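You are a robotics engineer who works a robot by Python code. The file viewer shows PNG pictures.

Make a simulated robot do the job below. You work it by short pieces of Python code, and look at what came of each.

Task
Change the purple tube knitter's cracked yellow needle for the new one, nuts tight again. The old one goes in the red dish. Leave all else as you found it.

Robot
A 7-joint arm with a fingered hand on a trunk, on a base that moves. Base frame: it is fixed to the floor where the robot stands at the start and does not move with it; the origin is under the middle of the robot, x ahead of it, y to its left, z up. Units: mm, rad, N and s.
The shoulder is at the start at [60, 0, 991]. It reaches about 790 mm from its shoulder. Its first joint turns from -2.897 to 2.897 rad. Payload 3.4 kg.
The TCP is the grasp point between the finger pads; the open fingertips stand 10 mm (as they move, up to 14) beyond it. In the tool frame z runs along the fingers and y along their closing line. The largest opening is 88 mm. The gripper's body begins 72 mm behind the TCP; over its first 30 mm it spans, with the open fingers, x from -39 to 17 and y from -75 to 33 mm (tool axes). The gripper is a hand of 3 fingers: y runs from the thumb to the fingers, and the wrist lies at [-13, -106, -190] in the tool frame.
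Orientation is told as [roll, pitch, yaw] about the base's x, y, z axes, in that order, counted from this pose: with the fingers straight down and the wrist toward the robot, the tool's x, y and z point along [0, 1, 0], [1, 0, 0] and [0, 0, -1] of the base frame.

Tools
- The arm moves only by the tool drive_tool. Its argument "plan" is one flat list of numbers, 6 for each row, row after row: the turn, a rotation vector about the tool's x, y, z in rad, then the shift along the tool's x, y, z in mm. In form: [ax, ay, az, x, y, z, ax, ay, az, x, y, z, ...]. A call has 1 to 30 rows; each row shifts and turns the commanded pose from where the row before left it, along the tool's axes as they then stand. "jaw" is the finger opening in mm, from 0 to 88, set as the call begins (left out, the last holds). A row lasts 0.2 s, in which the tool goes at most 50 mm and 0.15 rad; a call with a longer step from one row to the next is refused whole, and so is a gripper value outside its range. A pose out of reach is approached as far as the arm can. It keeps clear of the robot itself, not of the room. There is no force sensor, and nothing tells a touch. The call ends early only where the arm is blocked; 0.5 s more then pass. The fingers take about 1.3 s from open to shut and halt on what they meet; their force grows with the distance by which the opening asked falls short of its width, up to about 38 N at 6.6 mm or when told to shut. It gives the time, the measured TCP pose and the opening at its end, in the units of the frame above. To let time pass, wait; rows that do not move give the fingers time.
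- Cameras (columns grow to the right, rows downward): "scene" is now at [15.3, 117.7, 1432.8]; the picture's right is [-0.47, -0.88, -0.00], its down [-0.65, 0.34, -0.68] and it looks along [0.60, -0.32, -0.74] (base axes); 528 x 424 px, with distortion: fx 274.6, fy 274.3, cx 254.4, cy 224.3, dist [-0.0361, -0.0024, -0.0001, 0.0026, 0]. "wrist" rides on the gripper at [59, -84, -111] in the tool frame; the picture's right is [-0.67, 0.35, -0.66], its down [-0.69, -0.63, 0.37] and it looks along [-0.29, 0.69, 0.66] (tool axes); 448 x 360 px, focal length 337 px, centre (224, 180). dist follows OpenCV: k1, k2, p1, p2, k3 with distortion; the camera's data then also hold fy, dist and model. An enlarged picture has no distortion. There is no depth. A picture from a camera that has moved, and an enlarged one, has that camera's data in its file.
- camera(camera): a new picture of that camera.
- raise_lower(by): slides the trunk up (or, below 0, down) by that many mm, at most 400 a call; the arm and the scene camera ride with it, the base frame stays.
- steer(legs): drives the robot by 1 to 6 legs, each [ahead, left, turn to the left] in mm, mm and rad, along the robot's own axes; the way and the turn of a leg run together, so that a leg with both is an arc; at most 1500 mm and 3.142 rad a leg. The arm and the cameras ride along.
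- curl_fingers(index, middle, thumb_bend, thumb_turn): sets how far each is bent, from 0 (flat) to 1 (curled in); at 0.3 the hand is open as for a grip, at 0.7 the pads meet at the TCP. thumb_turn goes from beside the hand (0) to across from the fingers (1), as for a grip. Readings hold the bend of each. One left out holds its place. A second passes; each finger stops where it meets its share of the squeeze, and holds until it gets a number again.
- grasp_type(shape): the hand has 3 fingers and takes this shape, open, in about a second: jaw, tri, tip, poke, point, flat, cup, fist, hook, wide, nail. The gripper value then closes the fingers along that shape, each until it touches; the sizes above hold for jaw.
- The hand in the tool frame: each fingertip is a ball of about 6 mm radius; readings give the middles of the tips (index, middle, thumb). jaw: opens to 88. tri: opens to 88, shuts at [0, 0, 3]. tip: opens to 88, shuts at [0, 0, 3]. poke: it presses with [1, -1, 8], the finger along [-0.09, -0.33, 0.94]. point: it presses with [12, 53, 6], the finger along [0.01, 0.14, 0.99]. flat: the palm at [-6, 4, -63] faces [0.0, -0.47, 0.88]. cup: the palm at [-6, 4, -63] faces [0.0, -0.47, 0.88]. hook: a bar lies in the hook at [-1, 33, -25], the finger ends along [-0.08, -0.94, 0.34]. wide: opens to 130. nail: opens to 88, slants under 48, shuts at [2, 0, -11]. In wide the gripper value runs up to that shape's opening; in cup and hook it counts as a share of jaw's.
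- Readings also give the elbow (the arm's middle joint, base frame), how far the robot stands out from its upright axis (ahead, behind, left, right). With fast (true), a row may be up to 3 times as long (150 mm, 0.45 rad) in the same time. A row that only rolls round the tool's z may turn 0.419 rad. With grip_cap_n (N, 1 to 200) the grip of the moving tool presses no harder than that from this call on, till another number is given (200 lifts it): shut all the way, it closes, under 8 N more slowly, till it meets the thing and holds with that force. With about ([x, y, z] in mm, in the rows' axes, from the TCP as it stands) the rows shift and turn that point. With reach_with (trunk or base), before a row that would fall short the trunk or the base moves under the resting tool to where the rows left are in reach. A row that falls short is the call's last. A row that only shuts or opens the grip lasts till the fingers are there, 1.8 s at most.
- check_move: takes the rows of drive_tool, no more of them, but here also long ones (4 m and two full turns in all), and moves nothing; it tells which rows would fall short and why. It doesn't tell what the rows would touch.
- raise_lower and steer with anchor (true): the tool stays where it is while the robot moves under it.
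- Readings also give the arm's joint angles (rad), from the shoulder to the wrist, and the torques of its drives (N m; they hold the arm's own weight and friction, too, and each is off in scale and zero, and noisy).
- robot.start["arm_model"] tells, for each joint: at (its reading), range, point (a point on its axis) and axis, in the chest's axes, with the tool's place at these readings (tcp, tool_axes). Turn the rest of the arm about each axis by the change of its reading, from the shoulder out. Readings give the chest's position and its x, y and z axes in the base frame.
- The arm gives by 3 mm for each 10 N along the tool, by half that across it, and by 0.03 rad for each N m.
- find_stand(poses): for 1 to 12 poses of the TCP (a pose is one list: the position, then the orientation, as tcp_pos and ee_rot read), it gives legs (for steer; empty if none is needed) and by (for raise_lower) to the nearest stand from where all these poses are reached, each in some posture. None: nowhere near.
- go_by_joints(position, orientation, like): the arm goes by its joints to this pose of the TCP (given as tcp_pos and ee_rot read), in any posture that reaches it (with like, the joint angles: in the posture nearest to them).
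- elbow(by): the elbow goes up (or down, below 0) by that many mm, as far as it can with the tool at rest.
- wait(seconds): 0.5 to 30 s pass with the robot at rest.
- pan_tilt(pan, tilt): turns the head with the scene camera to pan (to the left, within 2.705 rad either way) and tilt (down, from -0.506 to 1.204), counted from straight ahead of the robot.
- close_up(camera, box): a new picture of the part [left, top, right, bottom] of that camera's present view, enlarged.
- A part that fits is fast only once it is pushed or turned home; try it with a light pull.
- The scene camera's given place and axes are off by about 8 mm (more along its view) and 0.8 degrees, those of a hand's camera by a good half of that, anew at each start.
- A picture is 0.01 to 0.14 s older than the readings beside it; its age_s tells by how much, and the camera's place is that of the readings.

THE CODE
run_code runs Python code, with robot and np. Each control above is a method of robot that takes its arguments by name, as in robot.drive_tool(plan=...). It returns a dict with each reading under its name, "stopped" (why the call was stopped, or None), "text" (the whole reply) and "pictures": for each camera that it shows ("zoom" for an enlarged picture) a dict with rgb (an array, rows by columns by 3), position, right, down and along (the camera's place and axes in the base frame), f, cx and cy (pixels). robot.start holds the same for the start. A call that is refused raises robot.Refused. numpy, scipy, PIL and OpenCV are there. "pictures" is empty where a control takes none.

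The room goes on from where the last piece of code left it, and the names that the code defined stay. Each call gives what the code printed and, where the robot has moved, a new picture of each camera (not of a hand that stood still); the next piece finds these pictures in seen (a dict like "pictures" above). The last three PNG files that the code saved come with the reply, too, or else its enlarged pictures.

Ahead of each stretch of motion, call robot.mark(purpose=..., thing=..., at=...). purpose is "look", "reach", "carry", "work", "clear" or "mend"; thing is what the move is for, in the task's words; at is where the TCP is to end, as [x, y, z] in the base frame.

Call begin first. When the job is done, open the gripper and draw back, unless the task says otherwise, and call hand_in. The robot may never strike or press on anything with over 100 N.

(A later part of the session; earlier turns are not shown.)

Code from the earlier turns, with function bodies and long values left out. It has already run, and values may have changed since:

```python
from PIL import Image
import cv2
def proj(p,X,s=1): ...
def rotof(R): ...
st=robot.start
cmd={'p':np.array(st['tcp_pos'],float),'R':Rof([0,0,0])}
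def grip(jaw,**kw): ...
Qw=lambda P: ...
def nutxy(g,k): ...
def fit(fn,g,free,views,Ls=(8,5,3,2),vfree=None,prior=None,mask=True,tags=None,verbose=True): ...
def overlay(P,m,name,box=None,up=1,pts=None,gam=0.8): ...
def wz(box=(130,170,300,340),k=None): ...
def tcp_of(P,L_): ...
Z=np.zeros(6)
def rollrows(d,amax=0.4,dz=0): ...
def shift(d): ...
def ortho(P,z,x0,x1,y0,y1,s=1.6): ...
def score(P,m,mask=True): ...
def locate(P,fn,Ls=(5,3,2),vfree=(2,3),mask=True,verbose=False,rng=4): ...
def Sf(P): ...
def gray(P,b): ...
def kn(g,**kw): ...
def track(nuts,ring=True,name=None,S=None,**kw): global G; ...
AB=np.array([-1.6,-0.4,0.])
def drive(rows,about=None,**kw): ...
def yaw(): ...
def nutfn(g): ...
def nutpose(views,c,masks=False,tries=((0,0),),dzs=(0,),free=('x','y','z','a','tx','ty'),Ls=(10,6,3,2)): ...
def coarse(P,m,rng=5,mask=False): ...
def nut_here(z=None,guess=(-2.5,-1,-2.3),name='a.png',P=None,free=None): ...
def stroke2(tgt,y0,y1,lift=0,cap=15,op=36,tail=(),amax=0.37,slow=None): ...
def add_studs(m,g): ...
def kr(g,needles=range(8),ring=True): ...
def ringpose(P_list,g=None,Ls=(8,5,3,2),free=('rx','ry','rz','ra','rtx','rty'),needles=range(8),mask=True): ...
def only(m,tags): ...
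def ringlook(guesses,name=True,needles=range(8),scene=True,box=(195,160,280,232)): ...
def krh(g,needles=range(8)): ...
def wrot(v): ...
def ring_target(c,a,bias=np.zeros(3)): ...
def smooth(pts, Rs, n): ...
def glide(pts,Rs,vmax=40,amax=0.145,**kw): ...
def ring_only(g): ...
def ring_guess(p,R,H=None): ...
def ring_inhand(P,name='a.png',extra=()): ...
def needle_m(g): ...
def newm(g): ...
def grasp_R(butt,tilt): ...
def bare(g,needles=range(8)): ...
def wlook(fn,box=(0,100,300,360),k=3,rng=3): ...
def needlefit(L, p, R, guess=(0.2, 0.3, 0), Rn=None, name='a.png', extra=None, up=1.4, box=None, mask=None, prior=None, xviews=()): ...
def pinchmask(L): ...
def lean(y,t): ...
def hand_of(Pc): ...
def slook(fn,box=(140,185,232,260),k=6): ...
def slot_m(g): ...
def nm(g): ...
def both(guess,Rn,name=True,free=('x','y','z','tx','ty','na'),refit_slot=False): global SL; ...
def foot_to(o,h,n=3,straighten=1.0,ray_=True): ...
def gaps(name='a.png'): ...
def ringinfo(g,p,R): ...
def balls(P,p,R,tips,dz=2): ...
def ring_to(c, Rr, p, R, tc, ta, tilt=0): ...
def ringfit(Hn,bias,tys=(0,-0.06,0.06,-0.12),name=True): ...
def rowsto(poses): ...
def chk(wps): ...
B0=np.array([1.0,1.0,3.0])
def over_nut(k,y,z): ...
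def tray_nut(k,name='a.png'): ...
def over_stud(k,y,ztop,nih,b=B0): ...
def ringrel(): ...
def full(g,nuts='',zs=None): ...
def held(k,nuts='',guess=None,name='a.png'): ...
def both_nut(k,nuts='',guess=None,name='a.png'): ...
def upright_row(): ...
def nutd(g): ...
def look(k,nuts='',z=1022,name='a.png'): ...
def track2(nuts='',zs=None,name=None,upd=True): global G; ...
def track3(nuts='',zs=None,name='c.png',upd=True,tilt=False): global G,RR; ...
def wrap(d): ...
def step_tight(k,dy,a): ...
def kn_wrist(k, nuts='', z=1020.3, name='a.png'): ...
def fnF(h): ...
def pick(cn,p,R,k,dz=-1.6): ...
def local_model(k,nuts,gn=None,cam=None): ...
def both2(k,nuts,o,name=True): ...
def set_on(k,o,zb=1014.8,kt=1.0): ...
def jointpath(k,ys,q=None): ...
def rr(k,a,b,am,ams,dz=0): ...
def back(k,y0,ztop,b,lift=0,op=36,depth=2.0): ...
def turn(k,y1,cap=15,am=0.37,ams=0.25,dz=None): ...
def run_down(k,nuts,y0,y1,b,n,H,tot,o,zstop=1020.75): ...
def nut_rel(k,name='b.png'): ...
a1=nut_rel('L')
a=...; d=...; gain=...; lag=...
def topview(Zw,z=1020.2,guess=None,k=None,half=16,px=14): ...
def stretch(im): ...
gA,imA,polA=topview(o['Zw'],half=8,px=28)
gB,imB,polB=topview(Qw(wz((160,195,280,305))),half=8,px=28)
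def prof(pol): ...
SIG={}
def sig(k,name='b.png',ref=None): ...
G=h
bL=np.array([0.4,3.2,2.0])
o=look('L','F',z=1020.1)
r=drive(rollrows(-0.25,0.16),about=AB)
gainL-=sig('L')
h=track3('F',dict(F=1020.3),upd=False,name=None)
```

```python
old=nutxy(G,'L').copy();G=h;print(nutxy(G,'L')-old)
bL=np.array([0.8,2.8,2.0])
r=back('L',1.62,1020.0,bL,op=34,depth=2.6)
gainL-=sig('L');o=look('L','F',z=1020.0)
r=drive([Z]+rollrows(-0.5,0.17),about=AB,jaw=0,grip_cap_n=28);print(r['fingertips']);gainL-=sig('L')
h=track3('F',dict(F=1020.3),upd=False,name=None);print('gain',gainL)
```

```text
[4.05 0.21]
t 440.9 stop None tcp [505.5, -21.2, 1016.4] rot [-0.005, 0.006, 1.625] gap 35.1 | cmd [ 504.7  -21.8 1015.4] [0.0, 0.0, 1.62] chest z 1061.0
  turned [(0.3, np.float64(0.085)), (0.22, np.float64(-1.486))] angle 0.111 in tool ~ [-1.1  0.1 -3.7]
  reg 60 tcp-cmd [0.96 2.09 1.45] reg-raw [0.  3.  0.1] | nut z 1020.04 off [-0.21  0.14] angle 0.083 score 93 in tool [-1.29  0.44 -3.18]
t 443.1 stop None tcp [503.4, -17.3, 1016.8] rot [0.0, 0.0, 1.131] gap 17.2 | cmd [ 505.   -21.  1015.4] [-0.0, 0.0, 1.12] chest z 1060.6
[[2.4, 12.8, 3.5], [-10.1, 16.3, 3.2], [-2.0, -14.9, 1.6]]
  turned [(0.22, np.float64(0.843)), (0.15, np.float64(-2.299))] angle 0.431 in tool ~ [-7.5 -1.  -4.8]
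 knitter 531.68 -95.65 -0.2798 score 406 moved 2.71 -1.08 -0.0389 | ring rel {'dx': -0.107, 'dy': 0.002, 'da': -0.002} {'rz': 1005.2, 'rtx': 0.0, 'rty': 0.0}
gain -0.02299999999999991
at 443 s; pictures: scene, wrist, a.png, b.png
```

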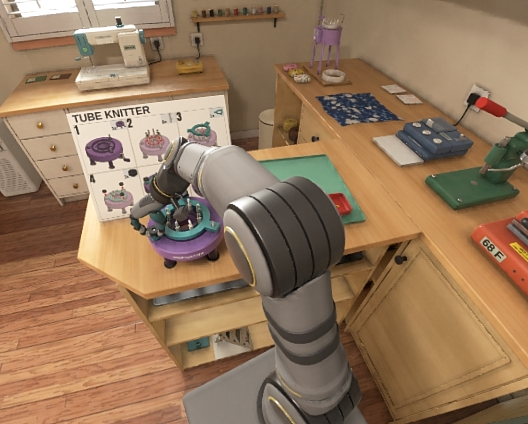

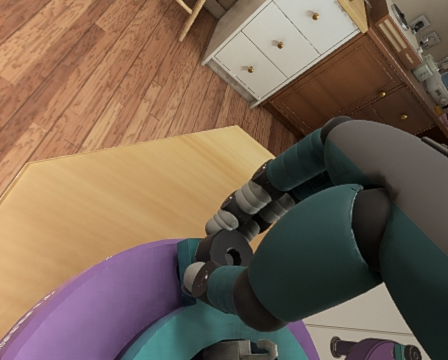

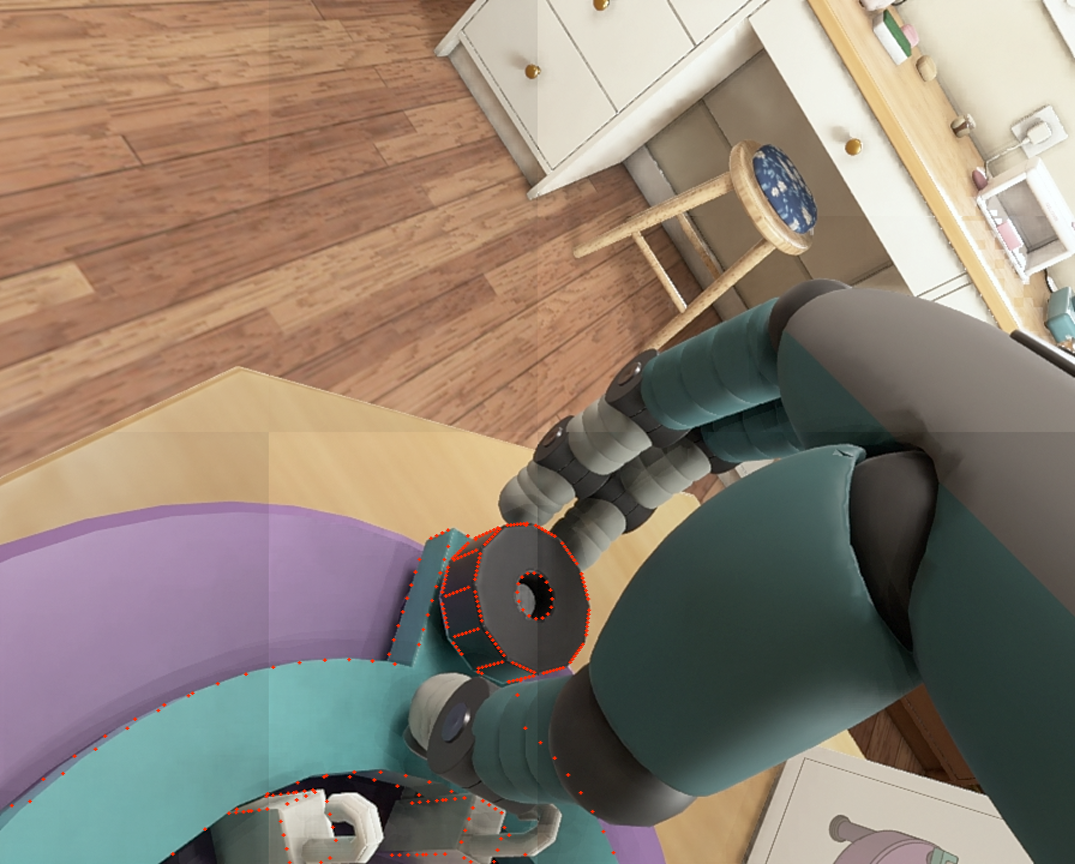

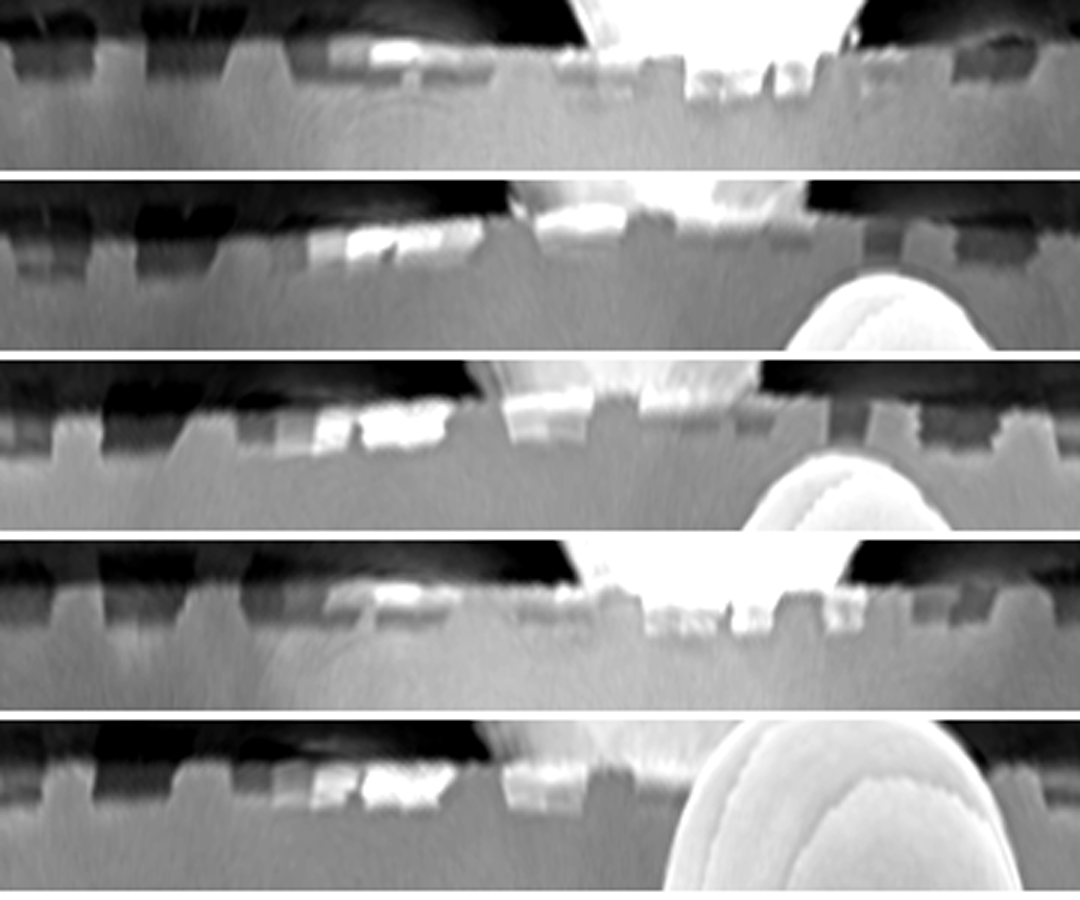

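```python
G=h
robot.mark(purpose='clear',thing='nut',at=[float(x) for x in cmd['p']+[0,0,40]])
yp=0.05;tg=over_nut('R',yp,938)+[0,0,-1.5];p0=cmd['p'].copy()
pts=[p0+[0,0,26],p0+[-8,-50,48],np.array([482,-215,1058]),tg+[1,50,62],tg];Rs=[1.12,0.92,0.5,0.12,yp]
for n in range(8,29):
    rows=np.array(smooth(pts,Rs,n))
    if np.linalg.norm(rows[:,3:],axis=1).max()<=44 and np.linalg.norm(rows[:,:3],axis=1).max()<=0.145: break
print(n,robot.check_move(plan=[float(x) for x in rows.ravel()])['text'])
r=grip(38)
robot.mark(purpose='reach',thing='nut',at=[float(x) for x in over_nut('R',yp,918)+B0])
r=drive(list(rows))
cn,gn,p,R=tray_nut('R')
h=track3('FL',dict(F=1020.1,L=1020.1))
```

```text
14 every row is in reach
fingertips at the last pose, as now bent (base frame): [[492.0, -399.0, 933.0], [497.0, -411.0, 933.0], [466.0, -402.0, 934.0]]
t 444.9 stop None tcp [503.6, -21.2, 1017.0] rot [-0.003, 0.001, 1.127] gap 38.6 | cmd [ 505.   -21.  1015.4] [-0.0, 0.0, 1.12] chest z 1060.6
t 448.2 stop None tcp [480.1, -399.4, 936.8] rot [0.001, -0.003, 0.058] gap 37.9 | cmd [ 476.8 -400.1  933.5] [0.0, 0.0, 0.05] chest z 1060.5
 nut {'x': 476.582, 'y': -403.055, 'z': 920.2, 'a': 0.037, 'tx': 0.0, 'ty': 0.0} score 35
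 nut {'x': 476.021, 'y': -402.783, 'z': 920.999, 'a': 0.044, 'tx': 0.0, 'ty': 0.0} score 38
  tcp [ 478.62 -400.72  937.96] -cmd [ 1.83 -0.66  4.46] nut in tool [-2.19 -2.22 17.76]
 knitter 531.58 -93.89 -0.2775 score 487 moved -0.1 1.76 0.0022 | ring rel {'dx': 0.042, 'dy': -0.072, 'da': -0.003} {'rz': 1005.2, 'rtx': 0.0, 'rty': 0.0}
at 448 s; pictures: scene, wrist, a.png, c.png
```

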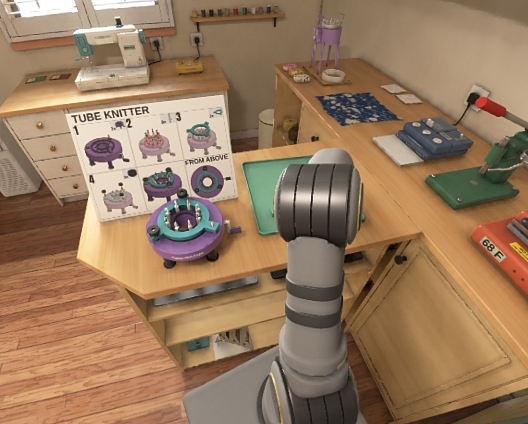

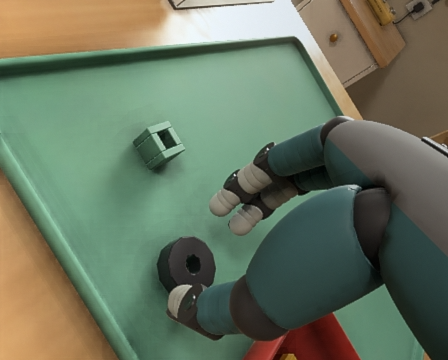

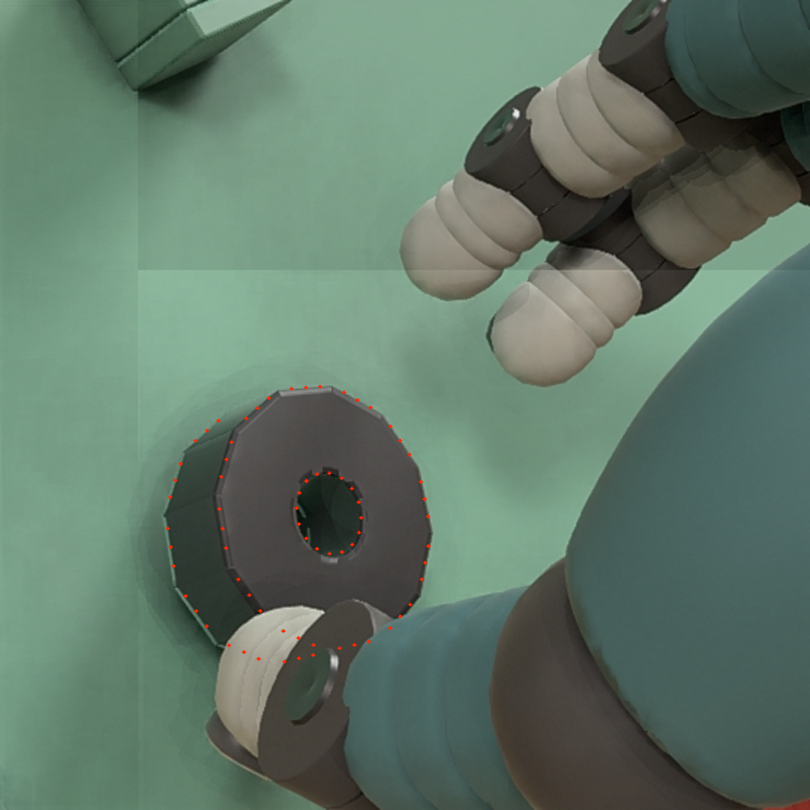

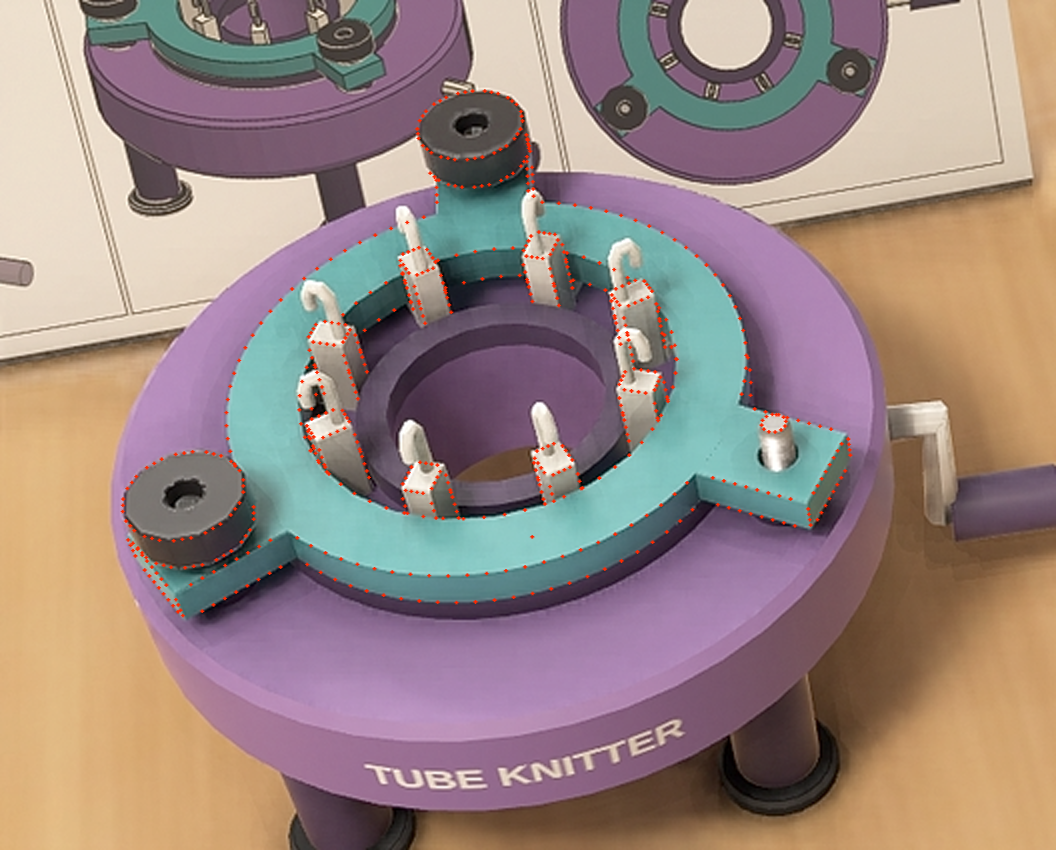

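```python
gn,t=pick(cn,p,R,'R',dz=-1.0);NIH=np.array([-2.8,-1.2,-3.0])
y0=0.09;tg=over_stud('R',y0,1036.5,NIH,np.array([1.2,1.5,3.0]));p0=cmd['p'].copy()
pts=[p0+[0,1,30],p0+[0,55,108],tg+[0,-45,16],tg];Rs=[0.05,0.06,0.08,y0]
if abs(t[0]+2.5)<2.5 and abs(t[2]+3)<3 and st['finger_gap']>14:
    r=glide(pts,Rs,vmax=42);print(r['fingertips'])
    o=held('R','FL',name=None);o=both2('R','FL',o)
```

```text
t 449.4 stop None tcp [478.0, -400.5, 917.6] rot [-0.001, -0.003, 0.058] gap 37.9 | cmd [ 475.4 -400.2  914.7] [0.0, 0.0, 0.05] chest z 1060.5
t 450.9 stop None tcp [478.0, -400.5, 917.4] rot [-0.001, -0.003, 0.058] gap 18.1 | cmd [ 475.4 -400.2  914.7] [0.0, 0.0, 0.05] chest z 1060.5
[[5.0, 16.0, 4.0], [-9.9, 17.3, 3.7], [-0.3, -15.9, 3.2]]
 nut {'x': 479.301, 'y': -403.476, 'z': 920.789, 'a': -0.017, 'tx': -0.033, 'ty': 0.024} score 33
  tcp [ 478.74 -401.89  919.14] nut in tool [-1.62  0.47 -1.65]
t 454.5 stop None tcp [475.2, -147.7, 1033.1] rot [-0.002, -0.002, 0.095] gap 19.1 | cmd [ 475.  -147.  1030.5] [0.0, 0.0, 0.09] chest z 1060.5
[[4.0, 14.8, 3.6], [-9.8, 16.9, 3.6], [0.0, -14.7, 1.9]]
 nut {'x': 476.708, 'y': -149.685, 'z': 1036.507, 'a': 0.016, 'tx': -0.031, 'ty': 0.012} score 29
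  score 352 tcp [ 475.91 -147.06 1034.03] -cmd [ 0.88 -0.02  3.53] rot [-3. -4. 94.] 
  nut in tool [-2.69  0.56 -2.47] top off stud [ 1.42 -1.25] bottom off [ 1.24 -1.71] bottom z 1021.5
  scene shift [-1.26  0.6   1.36] 101 wrist shift [ 0.71 -0.16 -1.12] 49
  scores [55. 38.] tilt -0.034 0.017 tcp-cmd [ 1.62 -0.19  2.43] in tool [-2.61  0.49 -2.61] 
  top off [ 2.09 -1.33] bottom off [ 1.83 -1.84] top z 1035.5 bottom z 1020.6
at 454 s; pictures: scene, wrist, a.png, b.png, c.png
```

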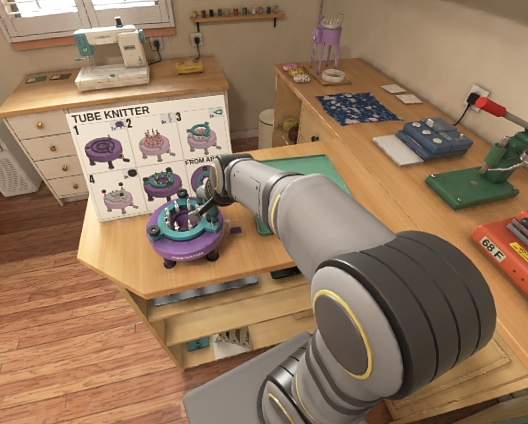

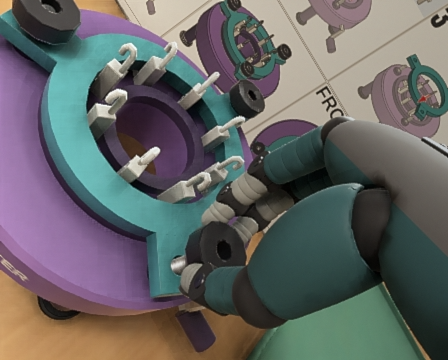

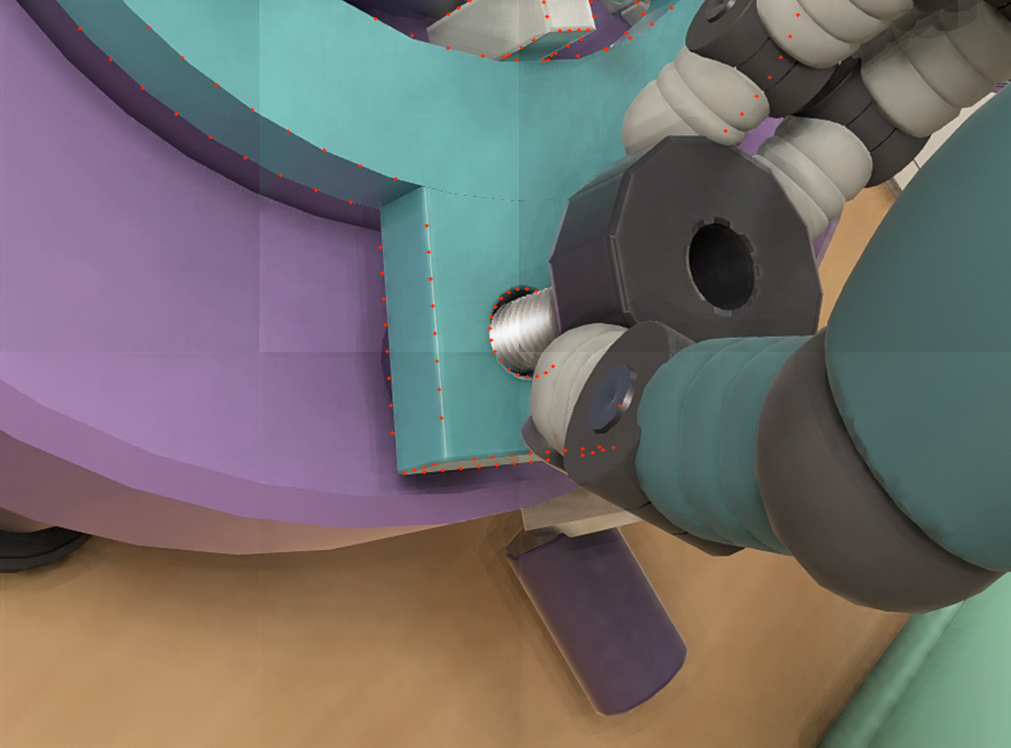

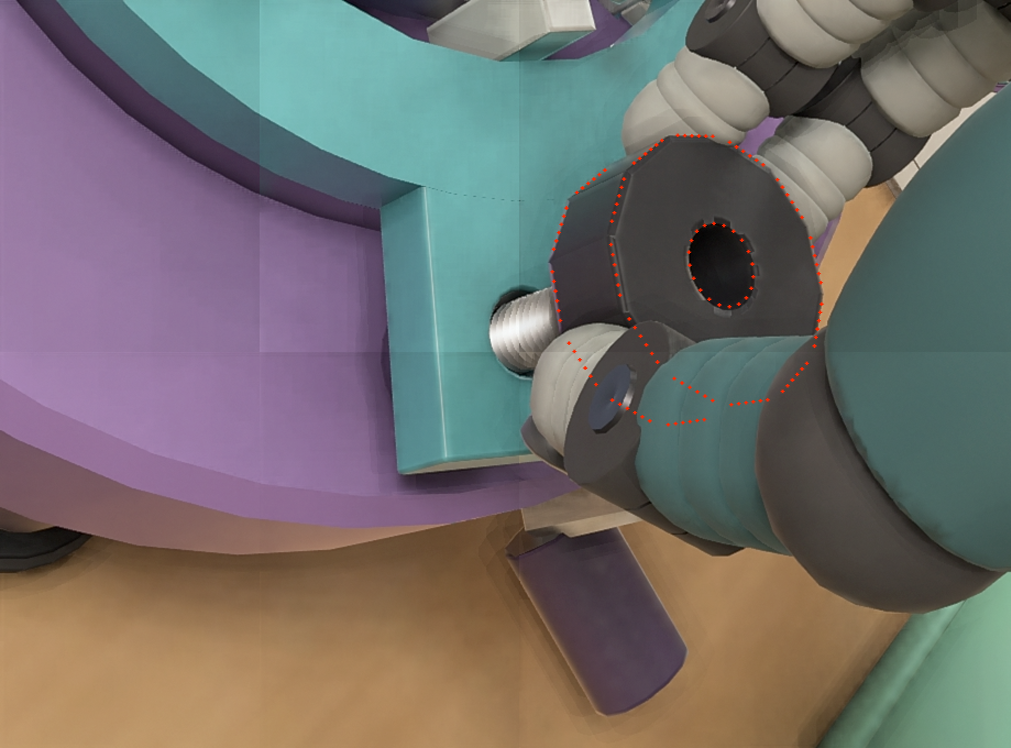

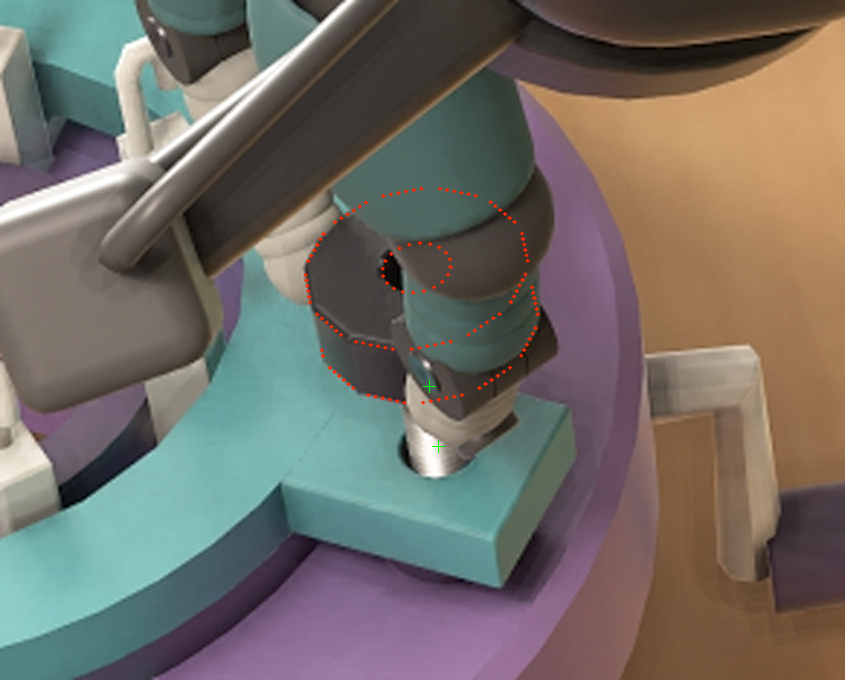

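```python
o['b2']=np.r_[nutxy(G,'R')+[1.55,-1.75],1021.0];o['p']=np.array([476.3,-147.15,1033.5])
r=set_on('R',o,kt=0.8);print(r['fingertips'])
NIH=np.array([-2.65,0.5,-2.55])
o=held('R','FL',name=None);o=both2('R','FL',o)
```

```text
t 455.6 stop None tcp [475.5, -147.0, 1026.3] rot [0.019, -0.019, 0.093] gap 19.1 | cmd [ 473.3 -145.6 1024.4] [0.026, -0.016, 0.09] chest z 1060.5
[[4.0, 14.8, 3.6], [-9.8, 16.9, 3.6], [0.0, -14.7, 1.9]]
 nut {'x': 474.222, 'y': -148.672, 'z': 1030.954, 'a': 0.04, 'tx': 0.046, 'ty': 0.003} score 29
  score 342 tcp [ 474.28 -146.07 1027.56] -cmd [ 0.97 -0.44  3.19] rot [ 19. -19.  93.] 
  nut in tool [-2.52 -0.23 -3.45] top off stud [-1.06 -0.23] bottom off [-1.11  0.45] bottom z 1016.0
  scene shift [-1.24  0.62  1.38] 83 wrist shift [-0.06  0.01  0.2 ] 38
  scores [52. 43.] tilt -0.004 0.029 tcp-cmd [ 0.9  -0.41  3.38] in tool [-2.61  0.44 -2.81] 
  top off [-0.44 -0.22] bottom off [-0.87 -0.28] top z 1030.5 bottom z 1015.5
at 456 s; pictures: scene, wrist, a.png, b.png, c.png
```

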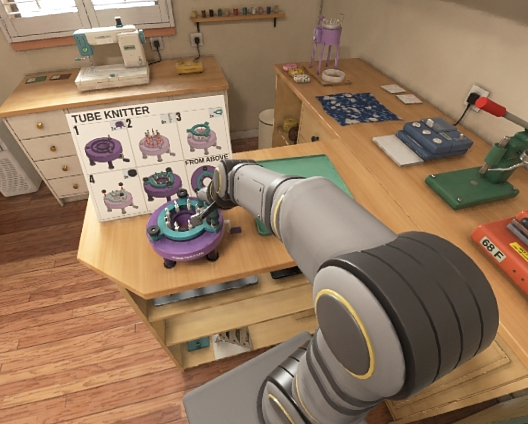

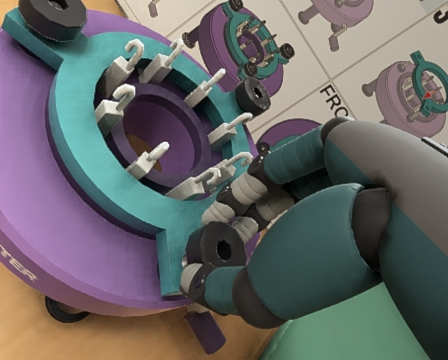

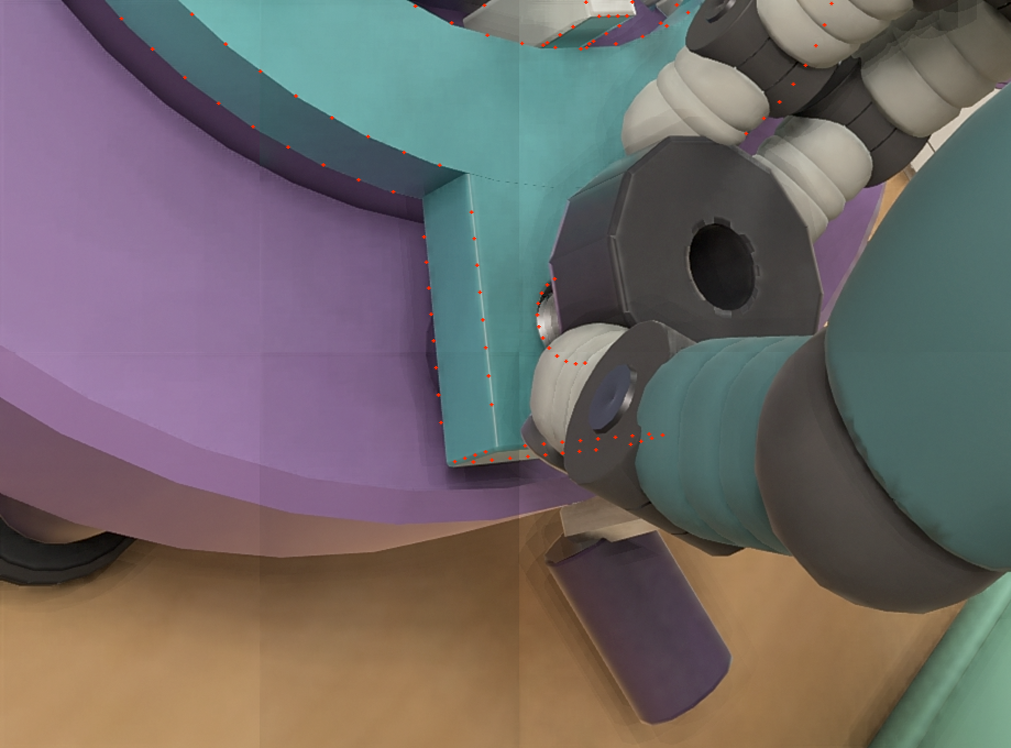

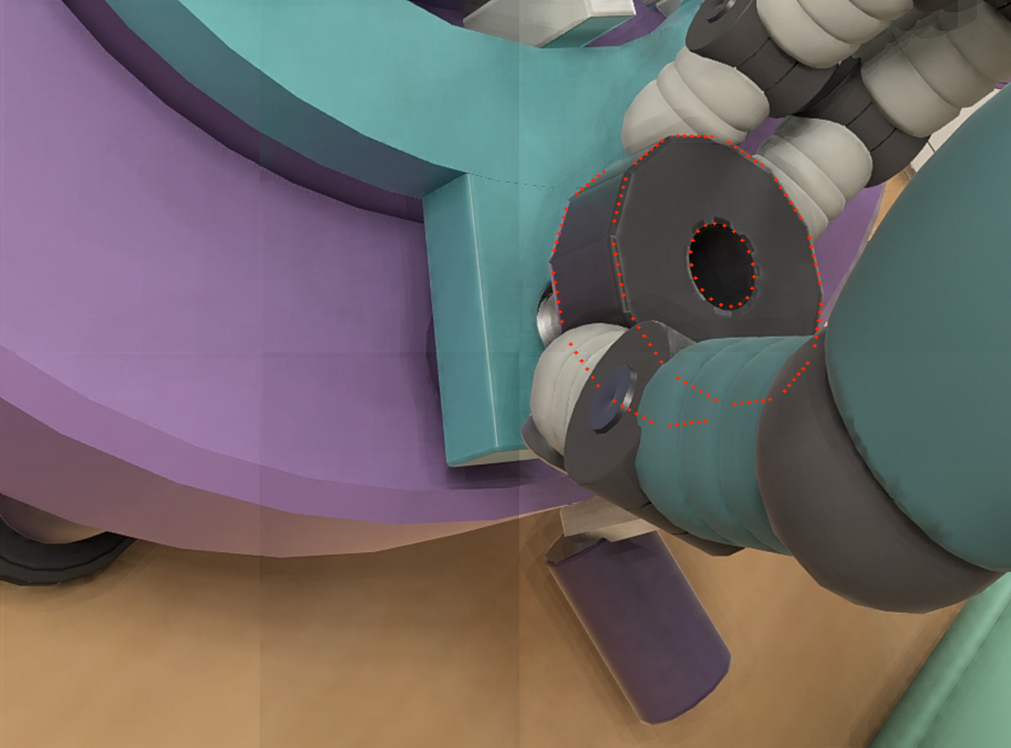

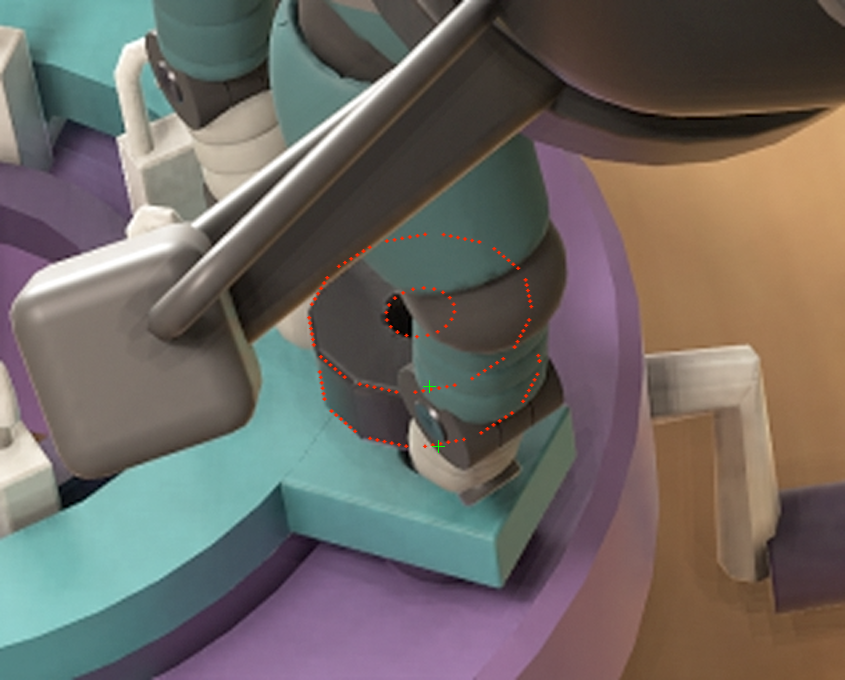

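```python
r=drive([shift([0.7,0.2,-3.0]),shift([0,0,-4.0])]);print(r['fingertips'])
o=held('R','FL',name=None);o=both2('R','FL',o,name=False)
o2=look('R','FL',z=1024.1)
```

```text
t 456.4 stop None tcp [474.7, -145.6, 1019.8] rot [0.019, -0.021, 0.093] gap 19.5 | cmd [ 474.  -145.4 1017.4] [0.026, -0.016, 0.09] chest z 1060.1
[[4.9, 14.0, 2.8], [-9.8, 16.9, 3.6], [-0.7, -15.9, 2.5]]
 nut {'x': 472.983, 'y': -147.403, 'z': 1026.442, 'a': 0.495, 'tx': -0.032, 'ty': 0.038} score 33
  score 334 tcp [ 474.63 -145.34 1021.25] -cmd [0.62 0.1  3.88] rot [ 19. -21.  93.] 
  nut in tool [-1.8  -1.72 -5.26] top off stud [-2.3   1.03] bottom off [-2.88  0.55] bottom z 1011.5
  scene shift [-1.84  0.53  1.73] 79 wrist shift [ 0.12  0.24 -0.16] 34
  scores [50. 31.] tilt -0.021 0.003 tcp-cmd [0.67 0.18 3.73] in tool [-3.31  0.66 -2.3 ] 
  top off [ 0.31 -0.1 ] bottom off [ 0.26 -0.42] top z 1023.3 bottom z 1008.4
  reg 336 tcp-cmd [0.63 0.1  3.87] reg-raw [ 0.   0.9 -0.1] | nut z 1023.78 off [-0.05 -0.09] angle 0.004 score 64 in tool [-3.19  0.35 -2.59]
at 456 s; pictures: scene, wrist, a.png, b.png
```

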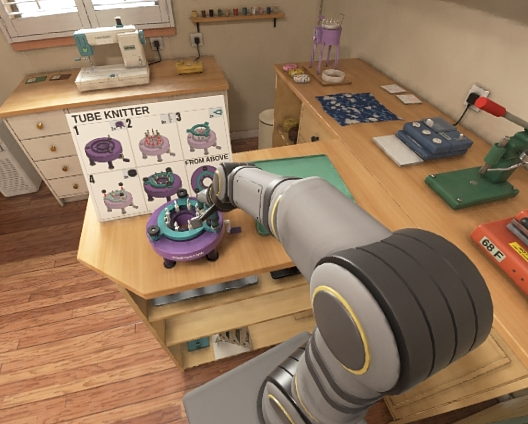

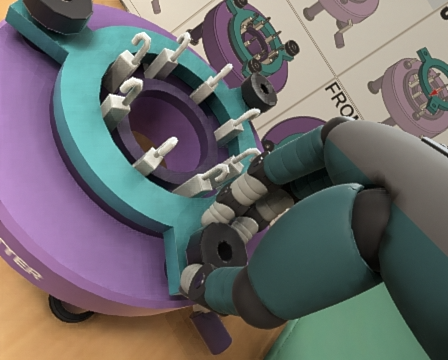

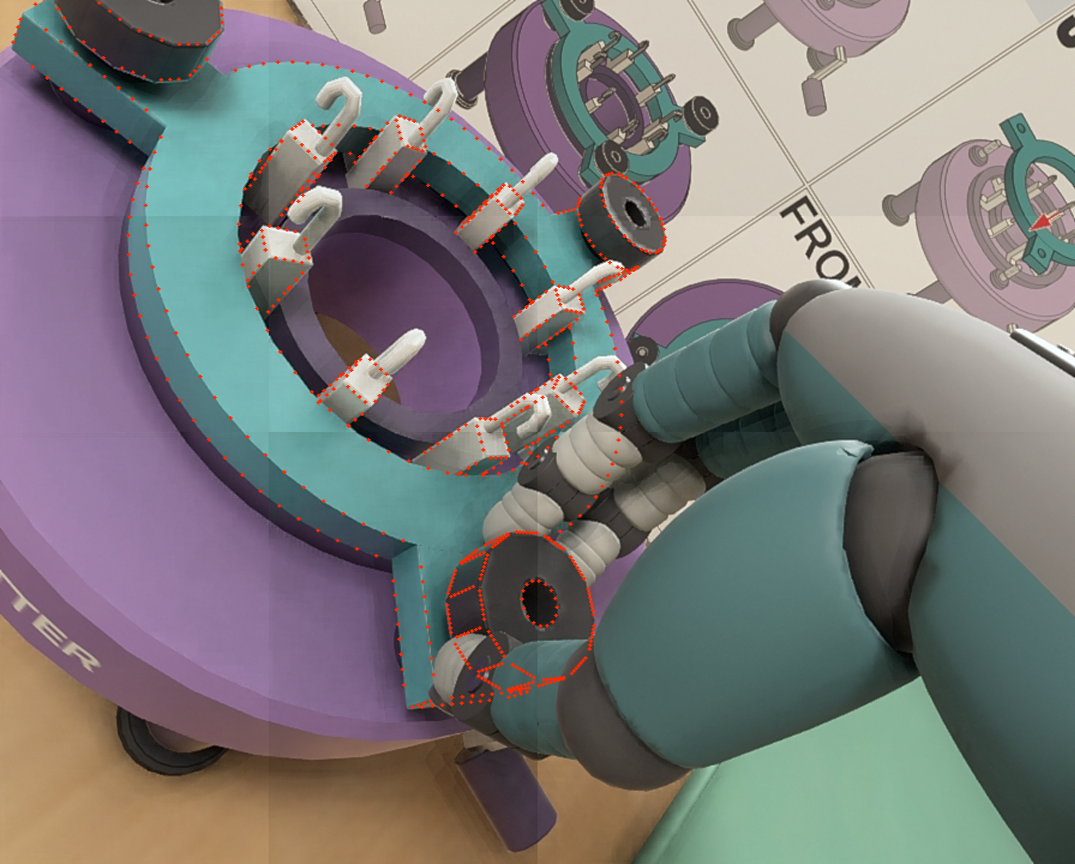

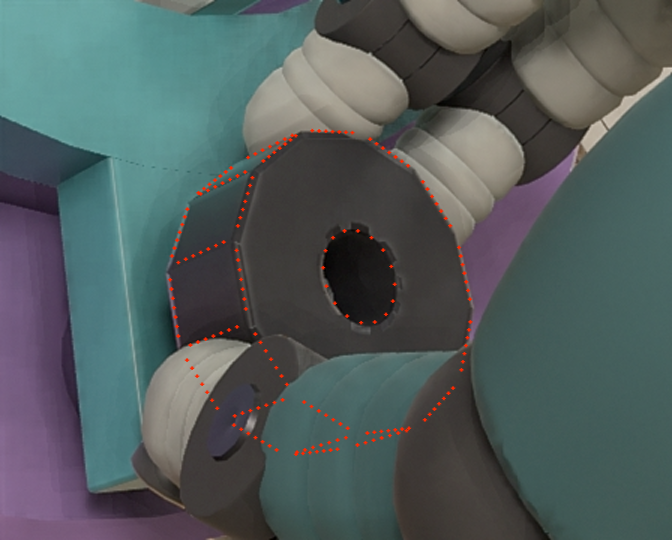

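```python
print(chk([(cmd['p'],0.09),(cmd['p'],-1.0),(cmd['p'],-2.1),(cmd['p'],-1.0),(cmd['p'],0.09)]))
sig('R',name=None);aR0=o2['a']
robot.mark(purpose='work',thing='nut',at=[float(x) for x in np.r_[nutxy(G,'R'),1019]])
q=o2['R'].T@(np.r_[nutxy(G,'R'),o2['p'][2]-2]-o2['p']);print(q)
r=drive([upright_row()]+rr('R',0.09,-2.1,0.36,0.25,dz=-0.6),about=q);print(r['fingertips'])
bR=np.array([0.9,0.5,3.0])
r=back('R',0.09,1023.35,bR)
o=look('R','FL',z=1023.35);HR=[(o['z'],o['a'])];print(aR0,(aR0-2.19)%(np.pi/6));sig('R',name='c.png')
```

```text
every row is in reach
fingertips at the last pose, as now bent (base frame): [[489.0, -139.0, 1017.0], [493.0, -154.0, 1017.0], [459.0, -148.0, 1017.0]]
angle 0.087 in tool ~ [-2.7 -0.5 -3.6]
[-3.19  0.31  1.95]
t 458.7 stop None tcp [480.9, -151.3, 1020.3] rot [0.009, -0.004, -2.089] gap 19.6 | cmd [ 477.5 -149.9 1016.7] [0.0, 0.0, -2.1] chest z 1061.1
[[4.9, 14.0, 2.8], [-9.8, 16.9, 3.6], [-0.9, -15.2, 2.7]]
t 461.8 stop None tcp [475.7, -148.4, 1022.0] rot [-0.002, 0.002, 0.091] gap 34.8 | cmd [ 474.6 -147.3 1018.4] [0.0, 0.0, 0.09] chest z 1061.1
  reg 328 tcp-cmd [1.06 0.06 2.83] reg-raw [-0.5  2.2 -0.9] | nut z 1023.33 off [-0.06 -0.09] angle 0.466 score 79 in tool [-1.24 -0.58 -2.15]
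0.0038879866069253793 0.4318818645984194
  turned [(0.27, np.float64(0.373)), (0.2, np.float64(-2.245))] angle 0.461 in tool ~ [-1.  -0.9 -2.6]
at 462 s; pictures: scene, wrist, a.png, b.png, c.png
```

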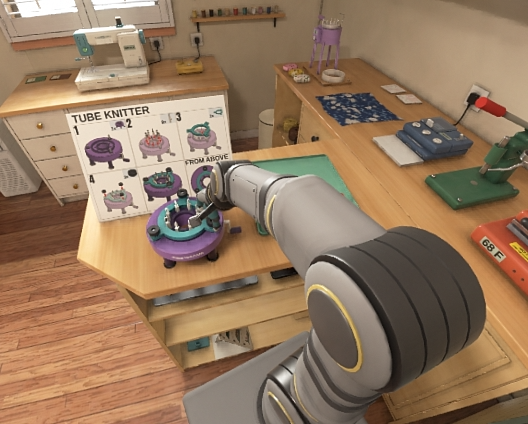

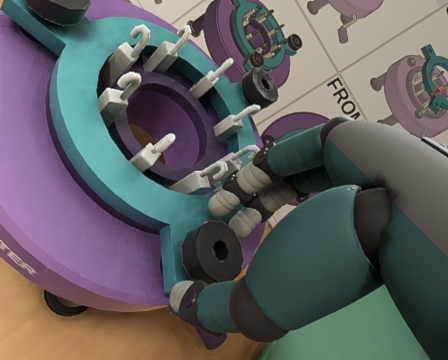

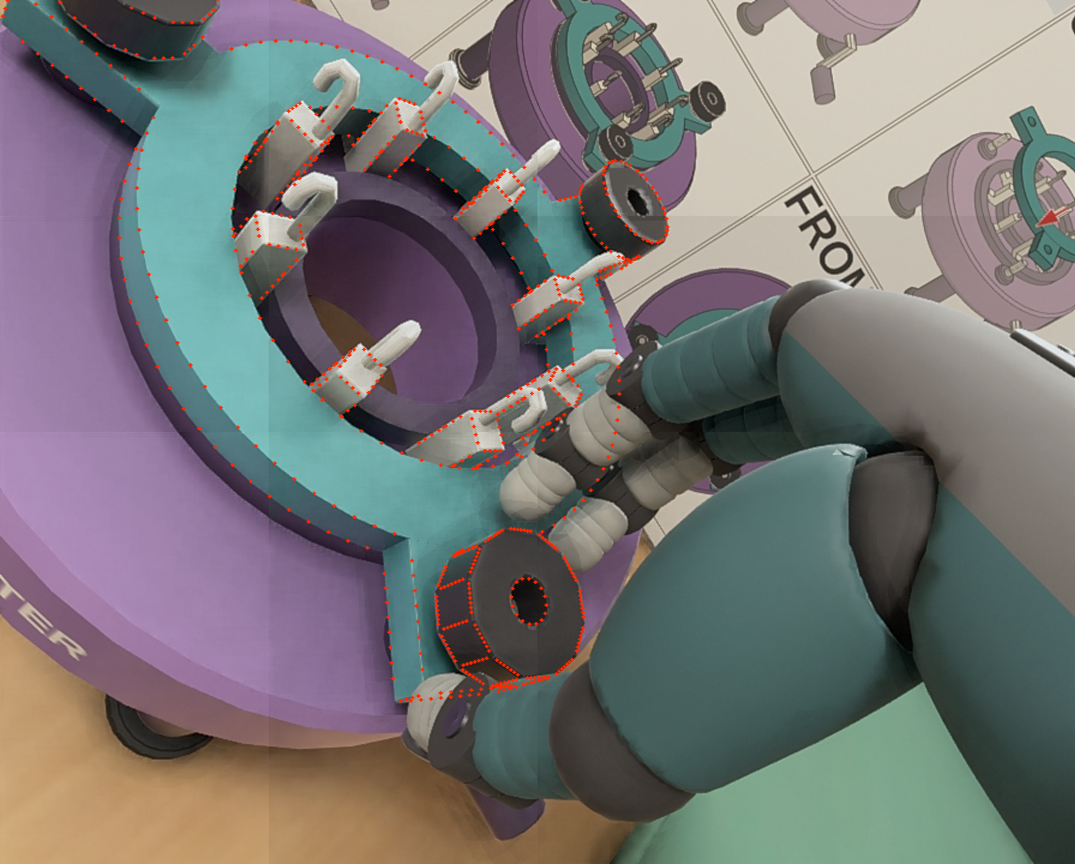

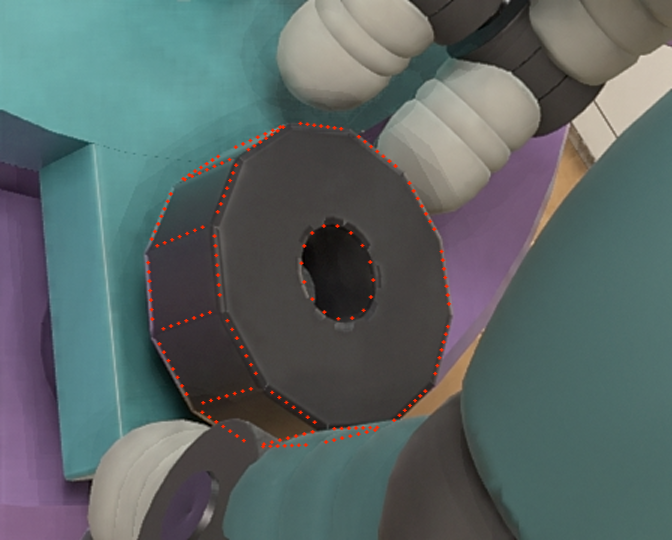

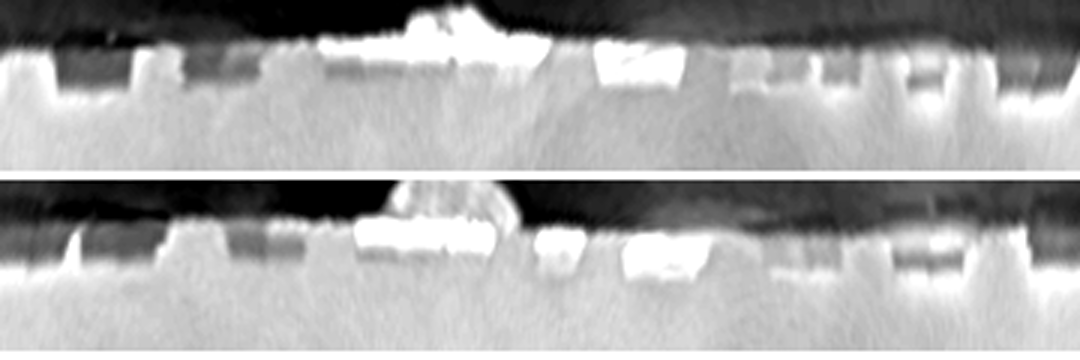

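```python
totR=2.14;bR=np.array([1.0,0.3,2.8])
o,totR=run_down('R','FL',0.09,-2.1,bR,7,HR,totR,o,zstop=1020.3)
sig('R',name='c.png')
h=track3('FL',dict(F=1020.1,L=1020.1),upd=False,name=None)
```

```text
t 464.8 stop None tcp [478.0, -150.6, 1020.0] rot [0.008, -0.008, -2.097] gap 19.9 | cmd [ 475.6 -150.1 1017.9] [0.0, 0.0, -2.1] chest z 1061.2
t 468.0 stop None tcp [475.4, -149.3, 1020.0] rot [-0.01, -0.005, 0.095] gap 34.1 | cmd [ 474.6 -147.3 1017.9] [0.0, 0.0, 0.09] chest z 1061.2
  reg 328 tcp-cmd [ 1.64 -0.45  2.09] reg-raw [-0.5  2.2  1.4] | nut z 1022.84 off [-0.17 -0.27] angle 0.388 score 90 in tool [-0.86 -1.23 -2.84]
   turned -2.17 total 4.31
t 470.8 stop None tcp [476.2, -150.1, 1019.2] rot [0.007, -0.002, -2.092] gap 16.3 | cmd [ 475.6 -150.1 1017.5] [0.0, 0.0, -2.1] chest z 1061.2
t 473.9 stop None tcp [476.6, -147.8, 1019.8] rot [-0.004, -0.002, 0.099] gap 36.2 | cmd [ 474.6 -147.3 1017.5] [0.0, 0.0, 0.09] chest z 1061.2
  reg 332 tcp-cmd [1.56 0.4  2.73] reg-raw [0.1 2.1 0.8] | nut z 1022.43 off [-0.15 -0.24] angle 0.376 score 85 in tool [-1.67 -1.22 -2.22]
   turned -2.11 total 6.42
t 476.9 stop None tcp [479.3, -151.2, 1018.5] rot [0.006, -0.003, -2.099] gap 18.9 | cmd [ 475.6 -150.1 1017. ] [0.0, 0.0, -2.1] chest z 1061.1
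t 479.8 stop None tcp [475.9, -149.0, 1019.0] rot [-0.004, 0.0, 0.099] gap 35.1 | cmd [ 474.6 -147.3 1017. ] [0.0, 0.0, 0.09] chest z 1061.1
  reg 330 tcp-cmd [1.36 0.17 1.93] reg-raw [0.2 1.3 0.2] | nut z 1022.04 off [-0.14 -0.22] angle 0.394 score 79 in tool [-1.45 -0.99 -3.06]
   turned -2.08 total 8.5
t 482.7 stop None tcp [478.2, -150.9, 1017.1] rot [0.003, -0.002, -2.092] gap 19.5 | cmd [ 475.6 -150.1 1016.6] [0.0, 0.0, -2.1] chest z 1061.1
t 486.0 stop None tcp [475.8, -147.4, 1019.4] rot [-0.008, -0.001, 0.095] gap 35.0 | cmd [ 474.5 -147.1 1016.8] [0.0, 0.0, 0.09] chest z 1061.1
  reg 335 tcp-cmd [1.71 0.8  2.88] reg-raw [-0.3  1.3  0.7] | nut z 1021.62 off [-0.13 -0.2 ] angle 0.3 score 74 in tool [-2.22 -1.3  -1.9 ]
   turned -2.19 total 10.68
t 489.4 stop None tcp [477.0, -150.3, 1017.9] rot [0.007, -0.008, -2.088] gap 19.2 | cmd [ 475.5 -149.9 1016.4] [0.0, 0.0, -2.1] chest z 1061.3
t 492.5 stop None tcp [475.6, -147.8, 1020.1] rot [-0.003, -0.003, 0.096] gap 33.9 | cmd [ 474.5 -147.1 1016.4] [0.0, 0.0, 0.09] chest z 1061.2
  reg 335 tcp-cmd [0.7  0.35 2.49] reg-raw [ 0.2  2.2 -0.2] | nut z 1021.2 off [-0.06 -0.1 ] angle 0.264 score 76 in tool [-1.78 -0.17 -2.31]
   turned -2.13 total 12.81
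t 495.3 stop None tcp [477.2, -149.5, 1016.9] rot [0.007, -0.002, -2.095] gap 18.8 | cmd [ 475.5 -149.9 1015.9] [0.0, 0.0, -2.1] chest z 1061.1
t 498.3 stop None tcp [475.7, -148.0, 1018.1] rot [-0.005, -0.007, 0.097] gap 36.1 | cmd [ 474.5 -147.1 1015.9] [0.0, 0.0, 0.09] chest z 1059.5
  reg 331 tcp-cmd [1.47 0.54 1.89] reg-raw [1.2 1.4 0.3] | nut z 1020.74 off [-0.06 -0.1 ] angle 0.23 score 72 in tool [-1.9  -0.97 -2.9 ]
   turned -2.13 total 14.94
t 501.4 stop None tcp [477.2, -151.4, 1016.9] rot [0.008, -0.003, -2.095] gap 18.7 | cmd [ 475.5 -149.9 1015.5] [0.0, 0.0, -2.1] chest z 1061.8
t 504.6 stop None tcp [475.9, -146.5, 1016.8] rot [-0.004, -0.007, 0.101] gap 34.4 | cmd [ 474.5 -147.1 1015.5] [0.0, 0.0, 0.09] chest z 1060.7
  reg 330 tcp-cmd [1.5  0.31 1.79] reg-raw [ 0.5  1.  -0.5] | nut z 1020.28 off [-0.04 -0.07] angle 0.165 score 71 in tool [-1.63 -0.95 -2.98]
   turned -2.16 total 17.1
check
  turned [(0.38, np.float64(-2.398)), (0.26, np.float64(0.744))] angle 0.158 in tool ~ [-1.7 -0.9 -2.9]
 knitter 530.81 -94.51 -0.2858 score 411 moved -0.77 -0.62 -0.0083 | ring rel {'dx': 0.101, 'dy': -0.162, 'da': -0.003} {'rz': 1005.2, 'rtx': 0.0, 'rty': 0.0}
at 505 s; pictures: scene, wrist, a.png, b.png, c.png
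```

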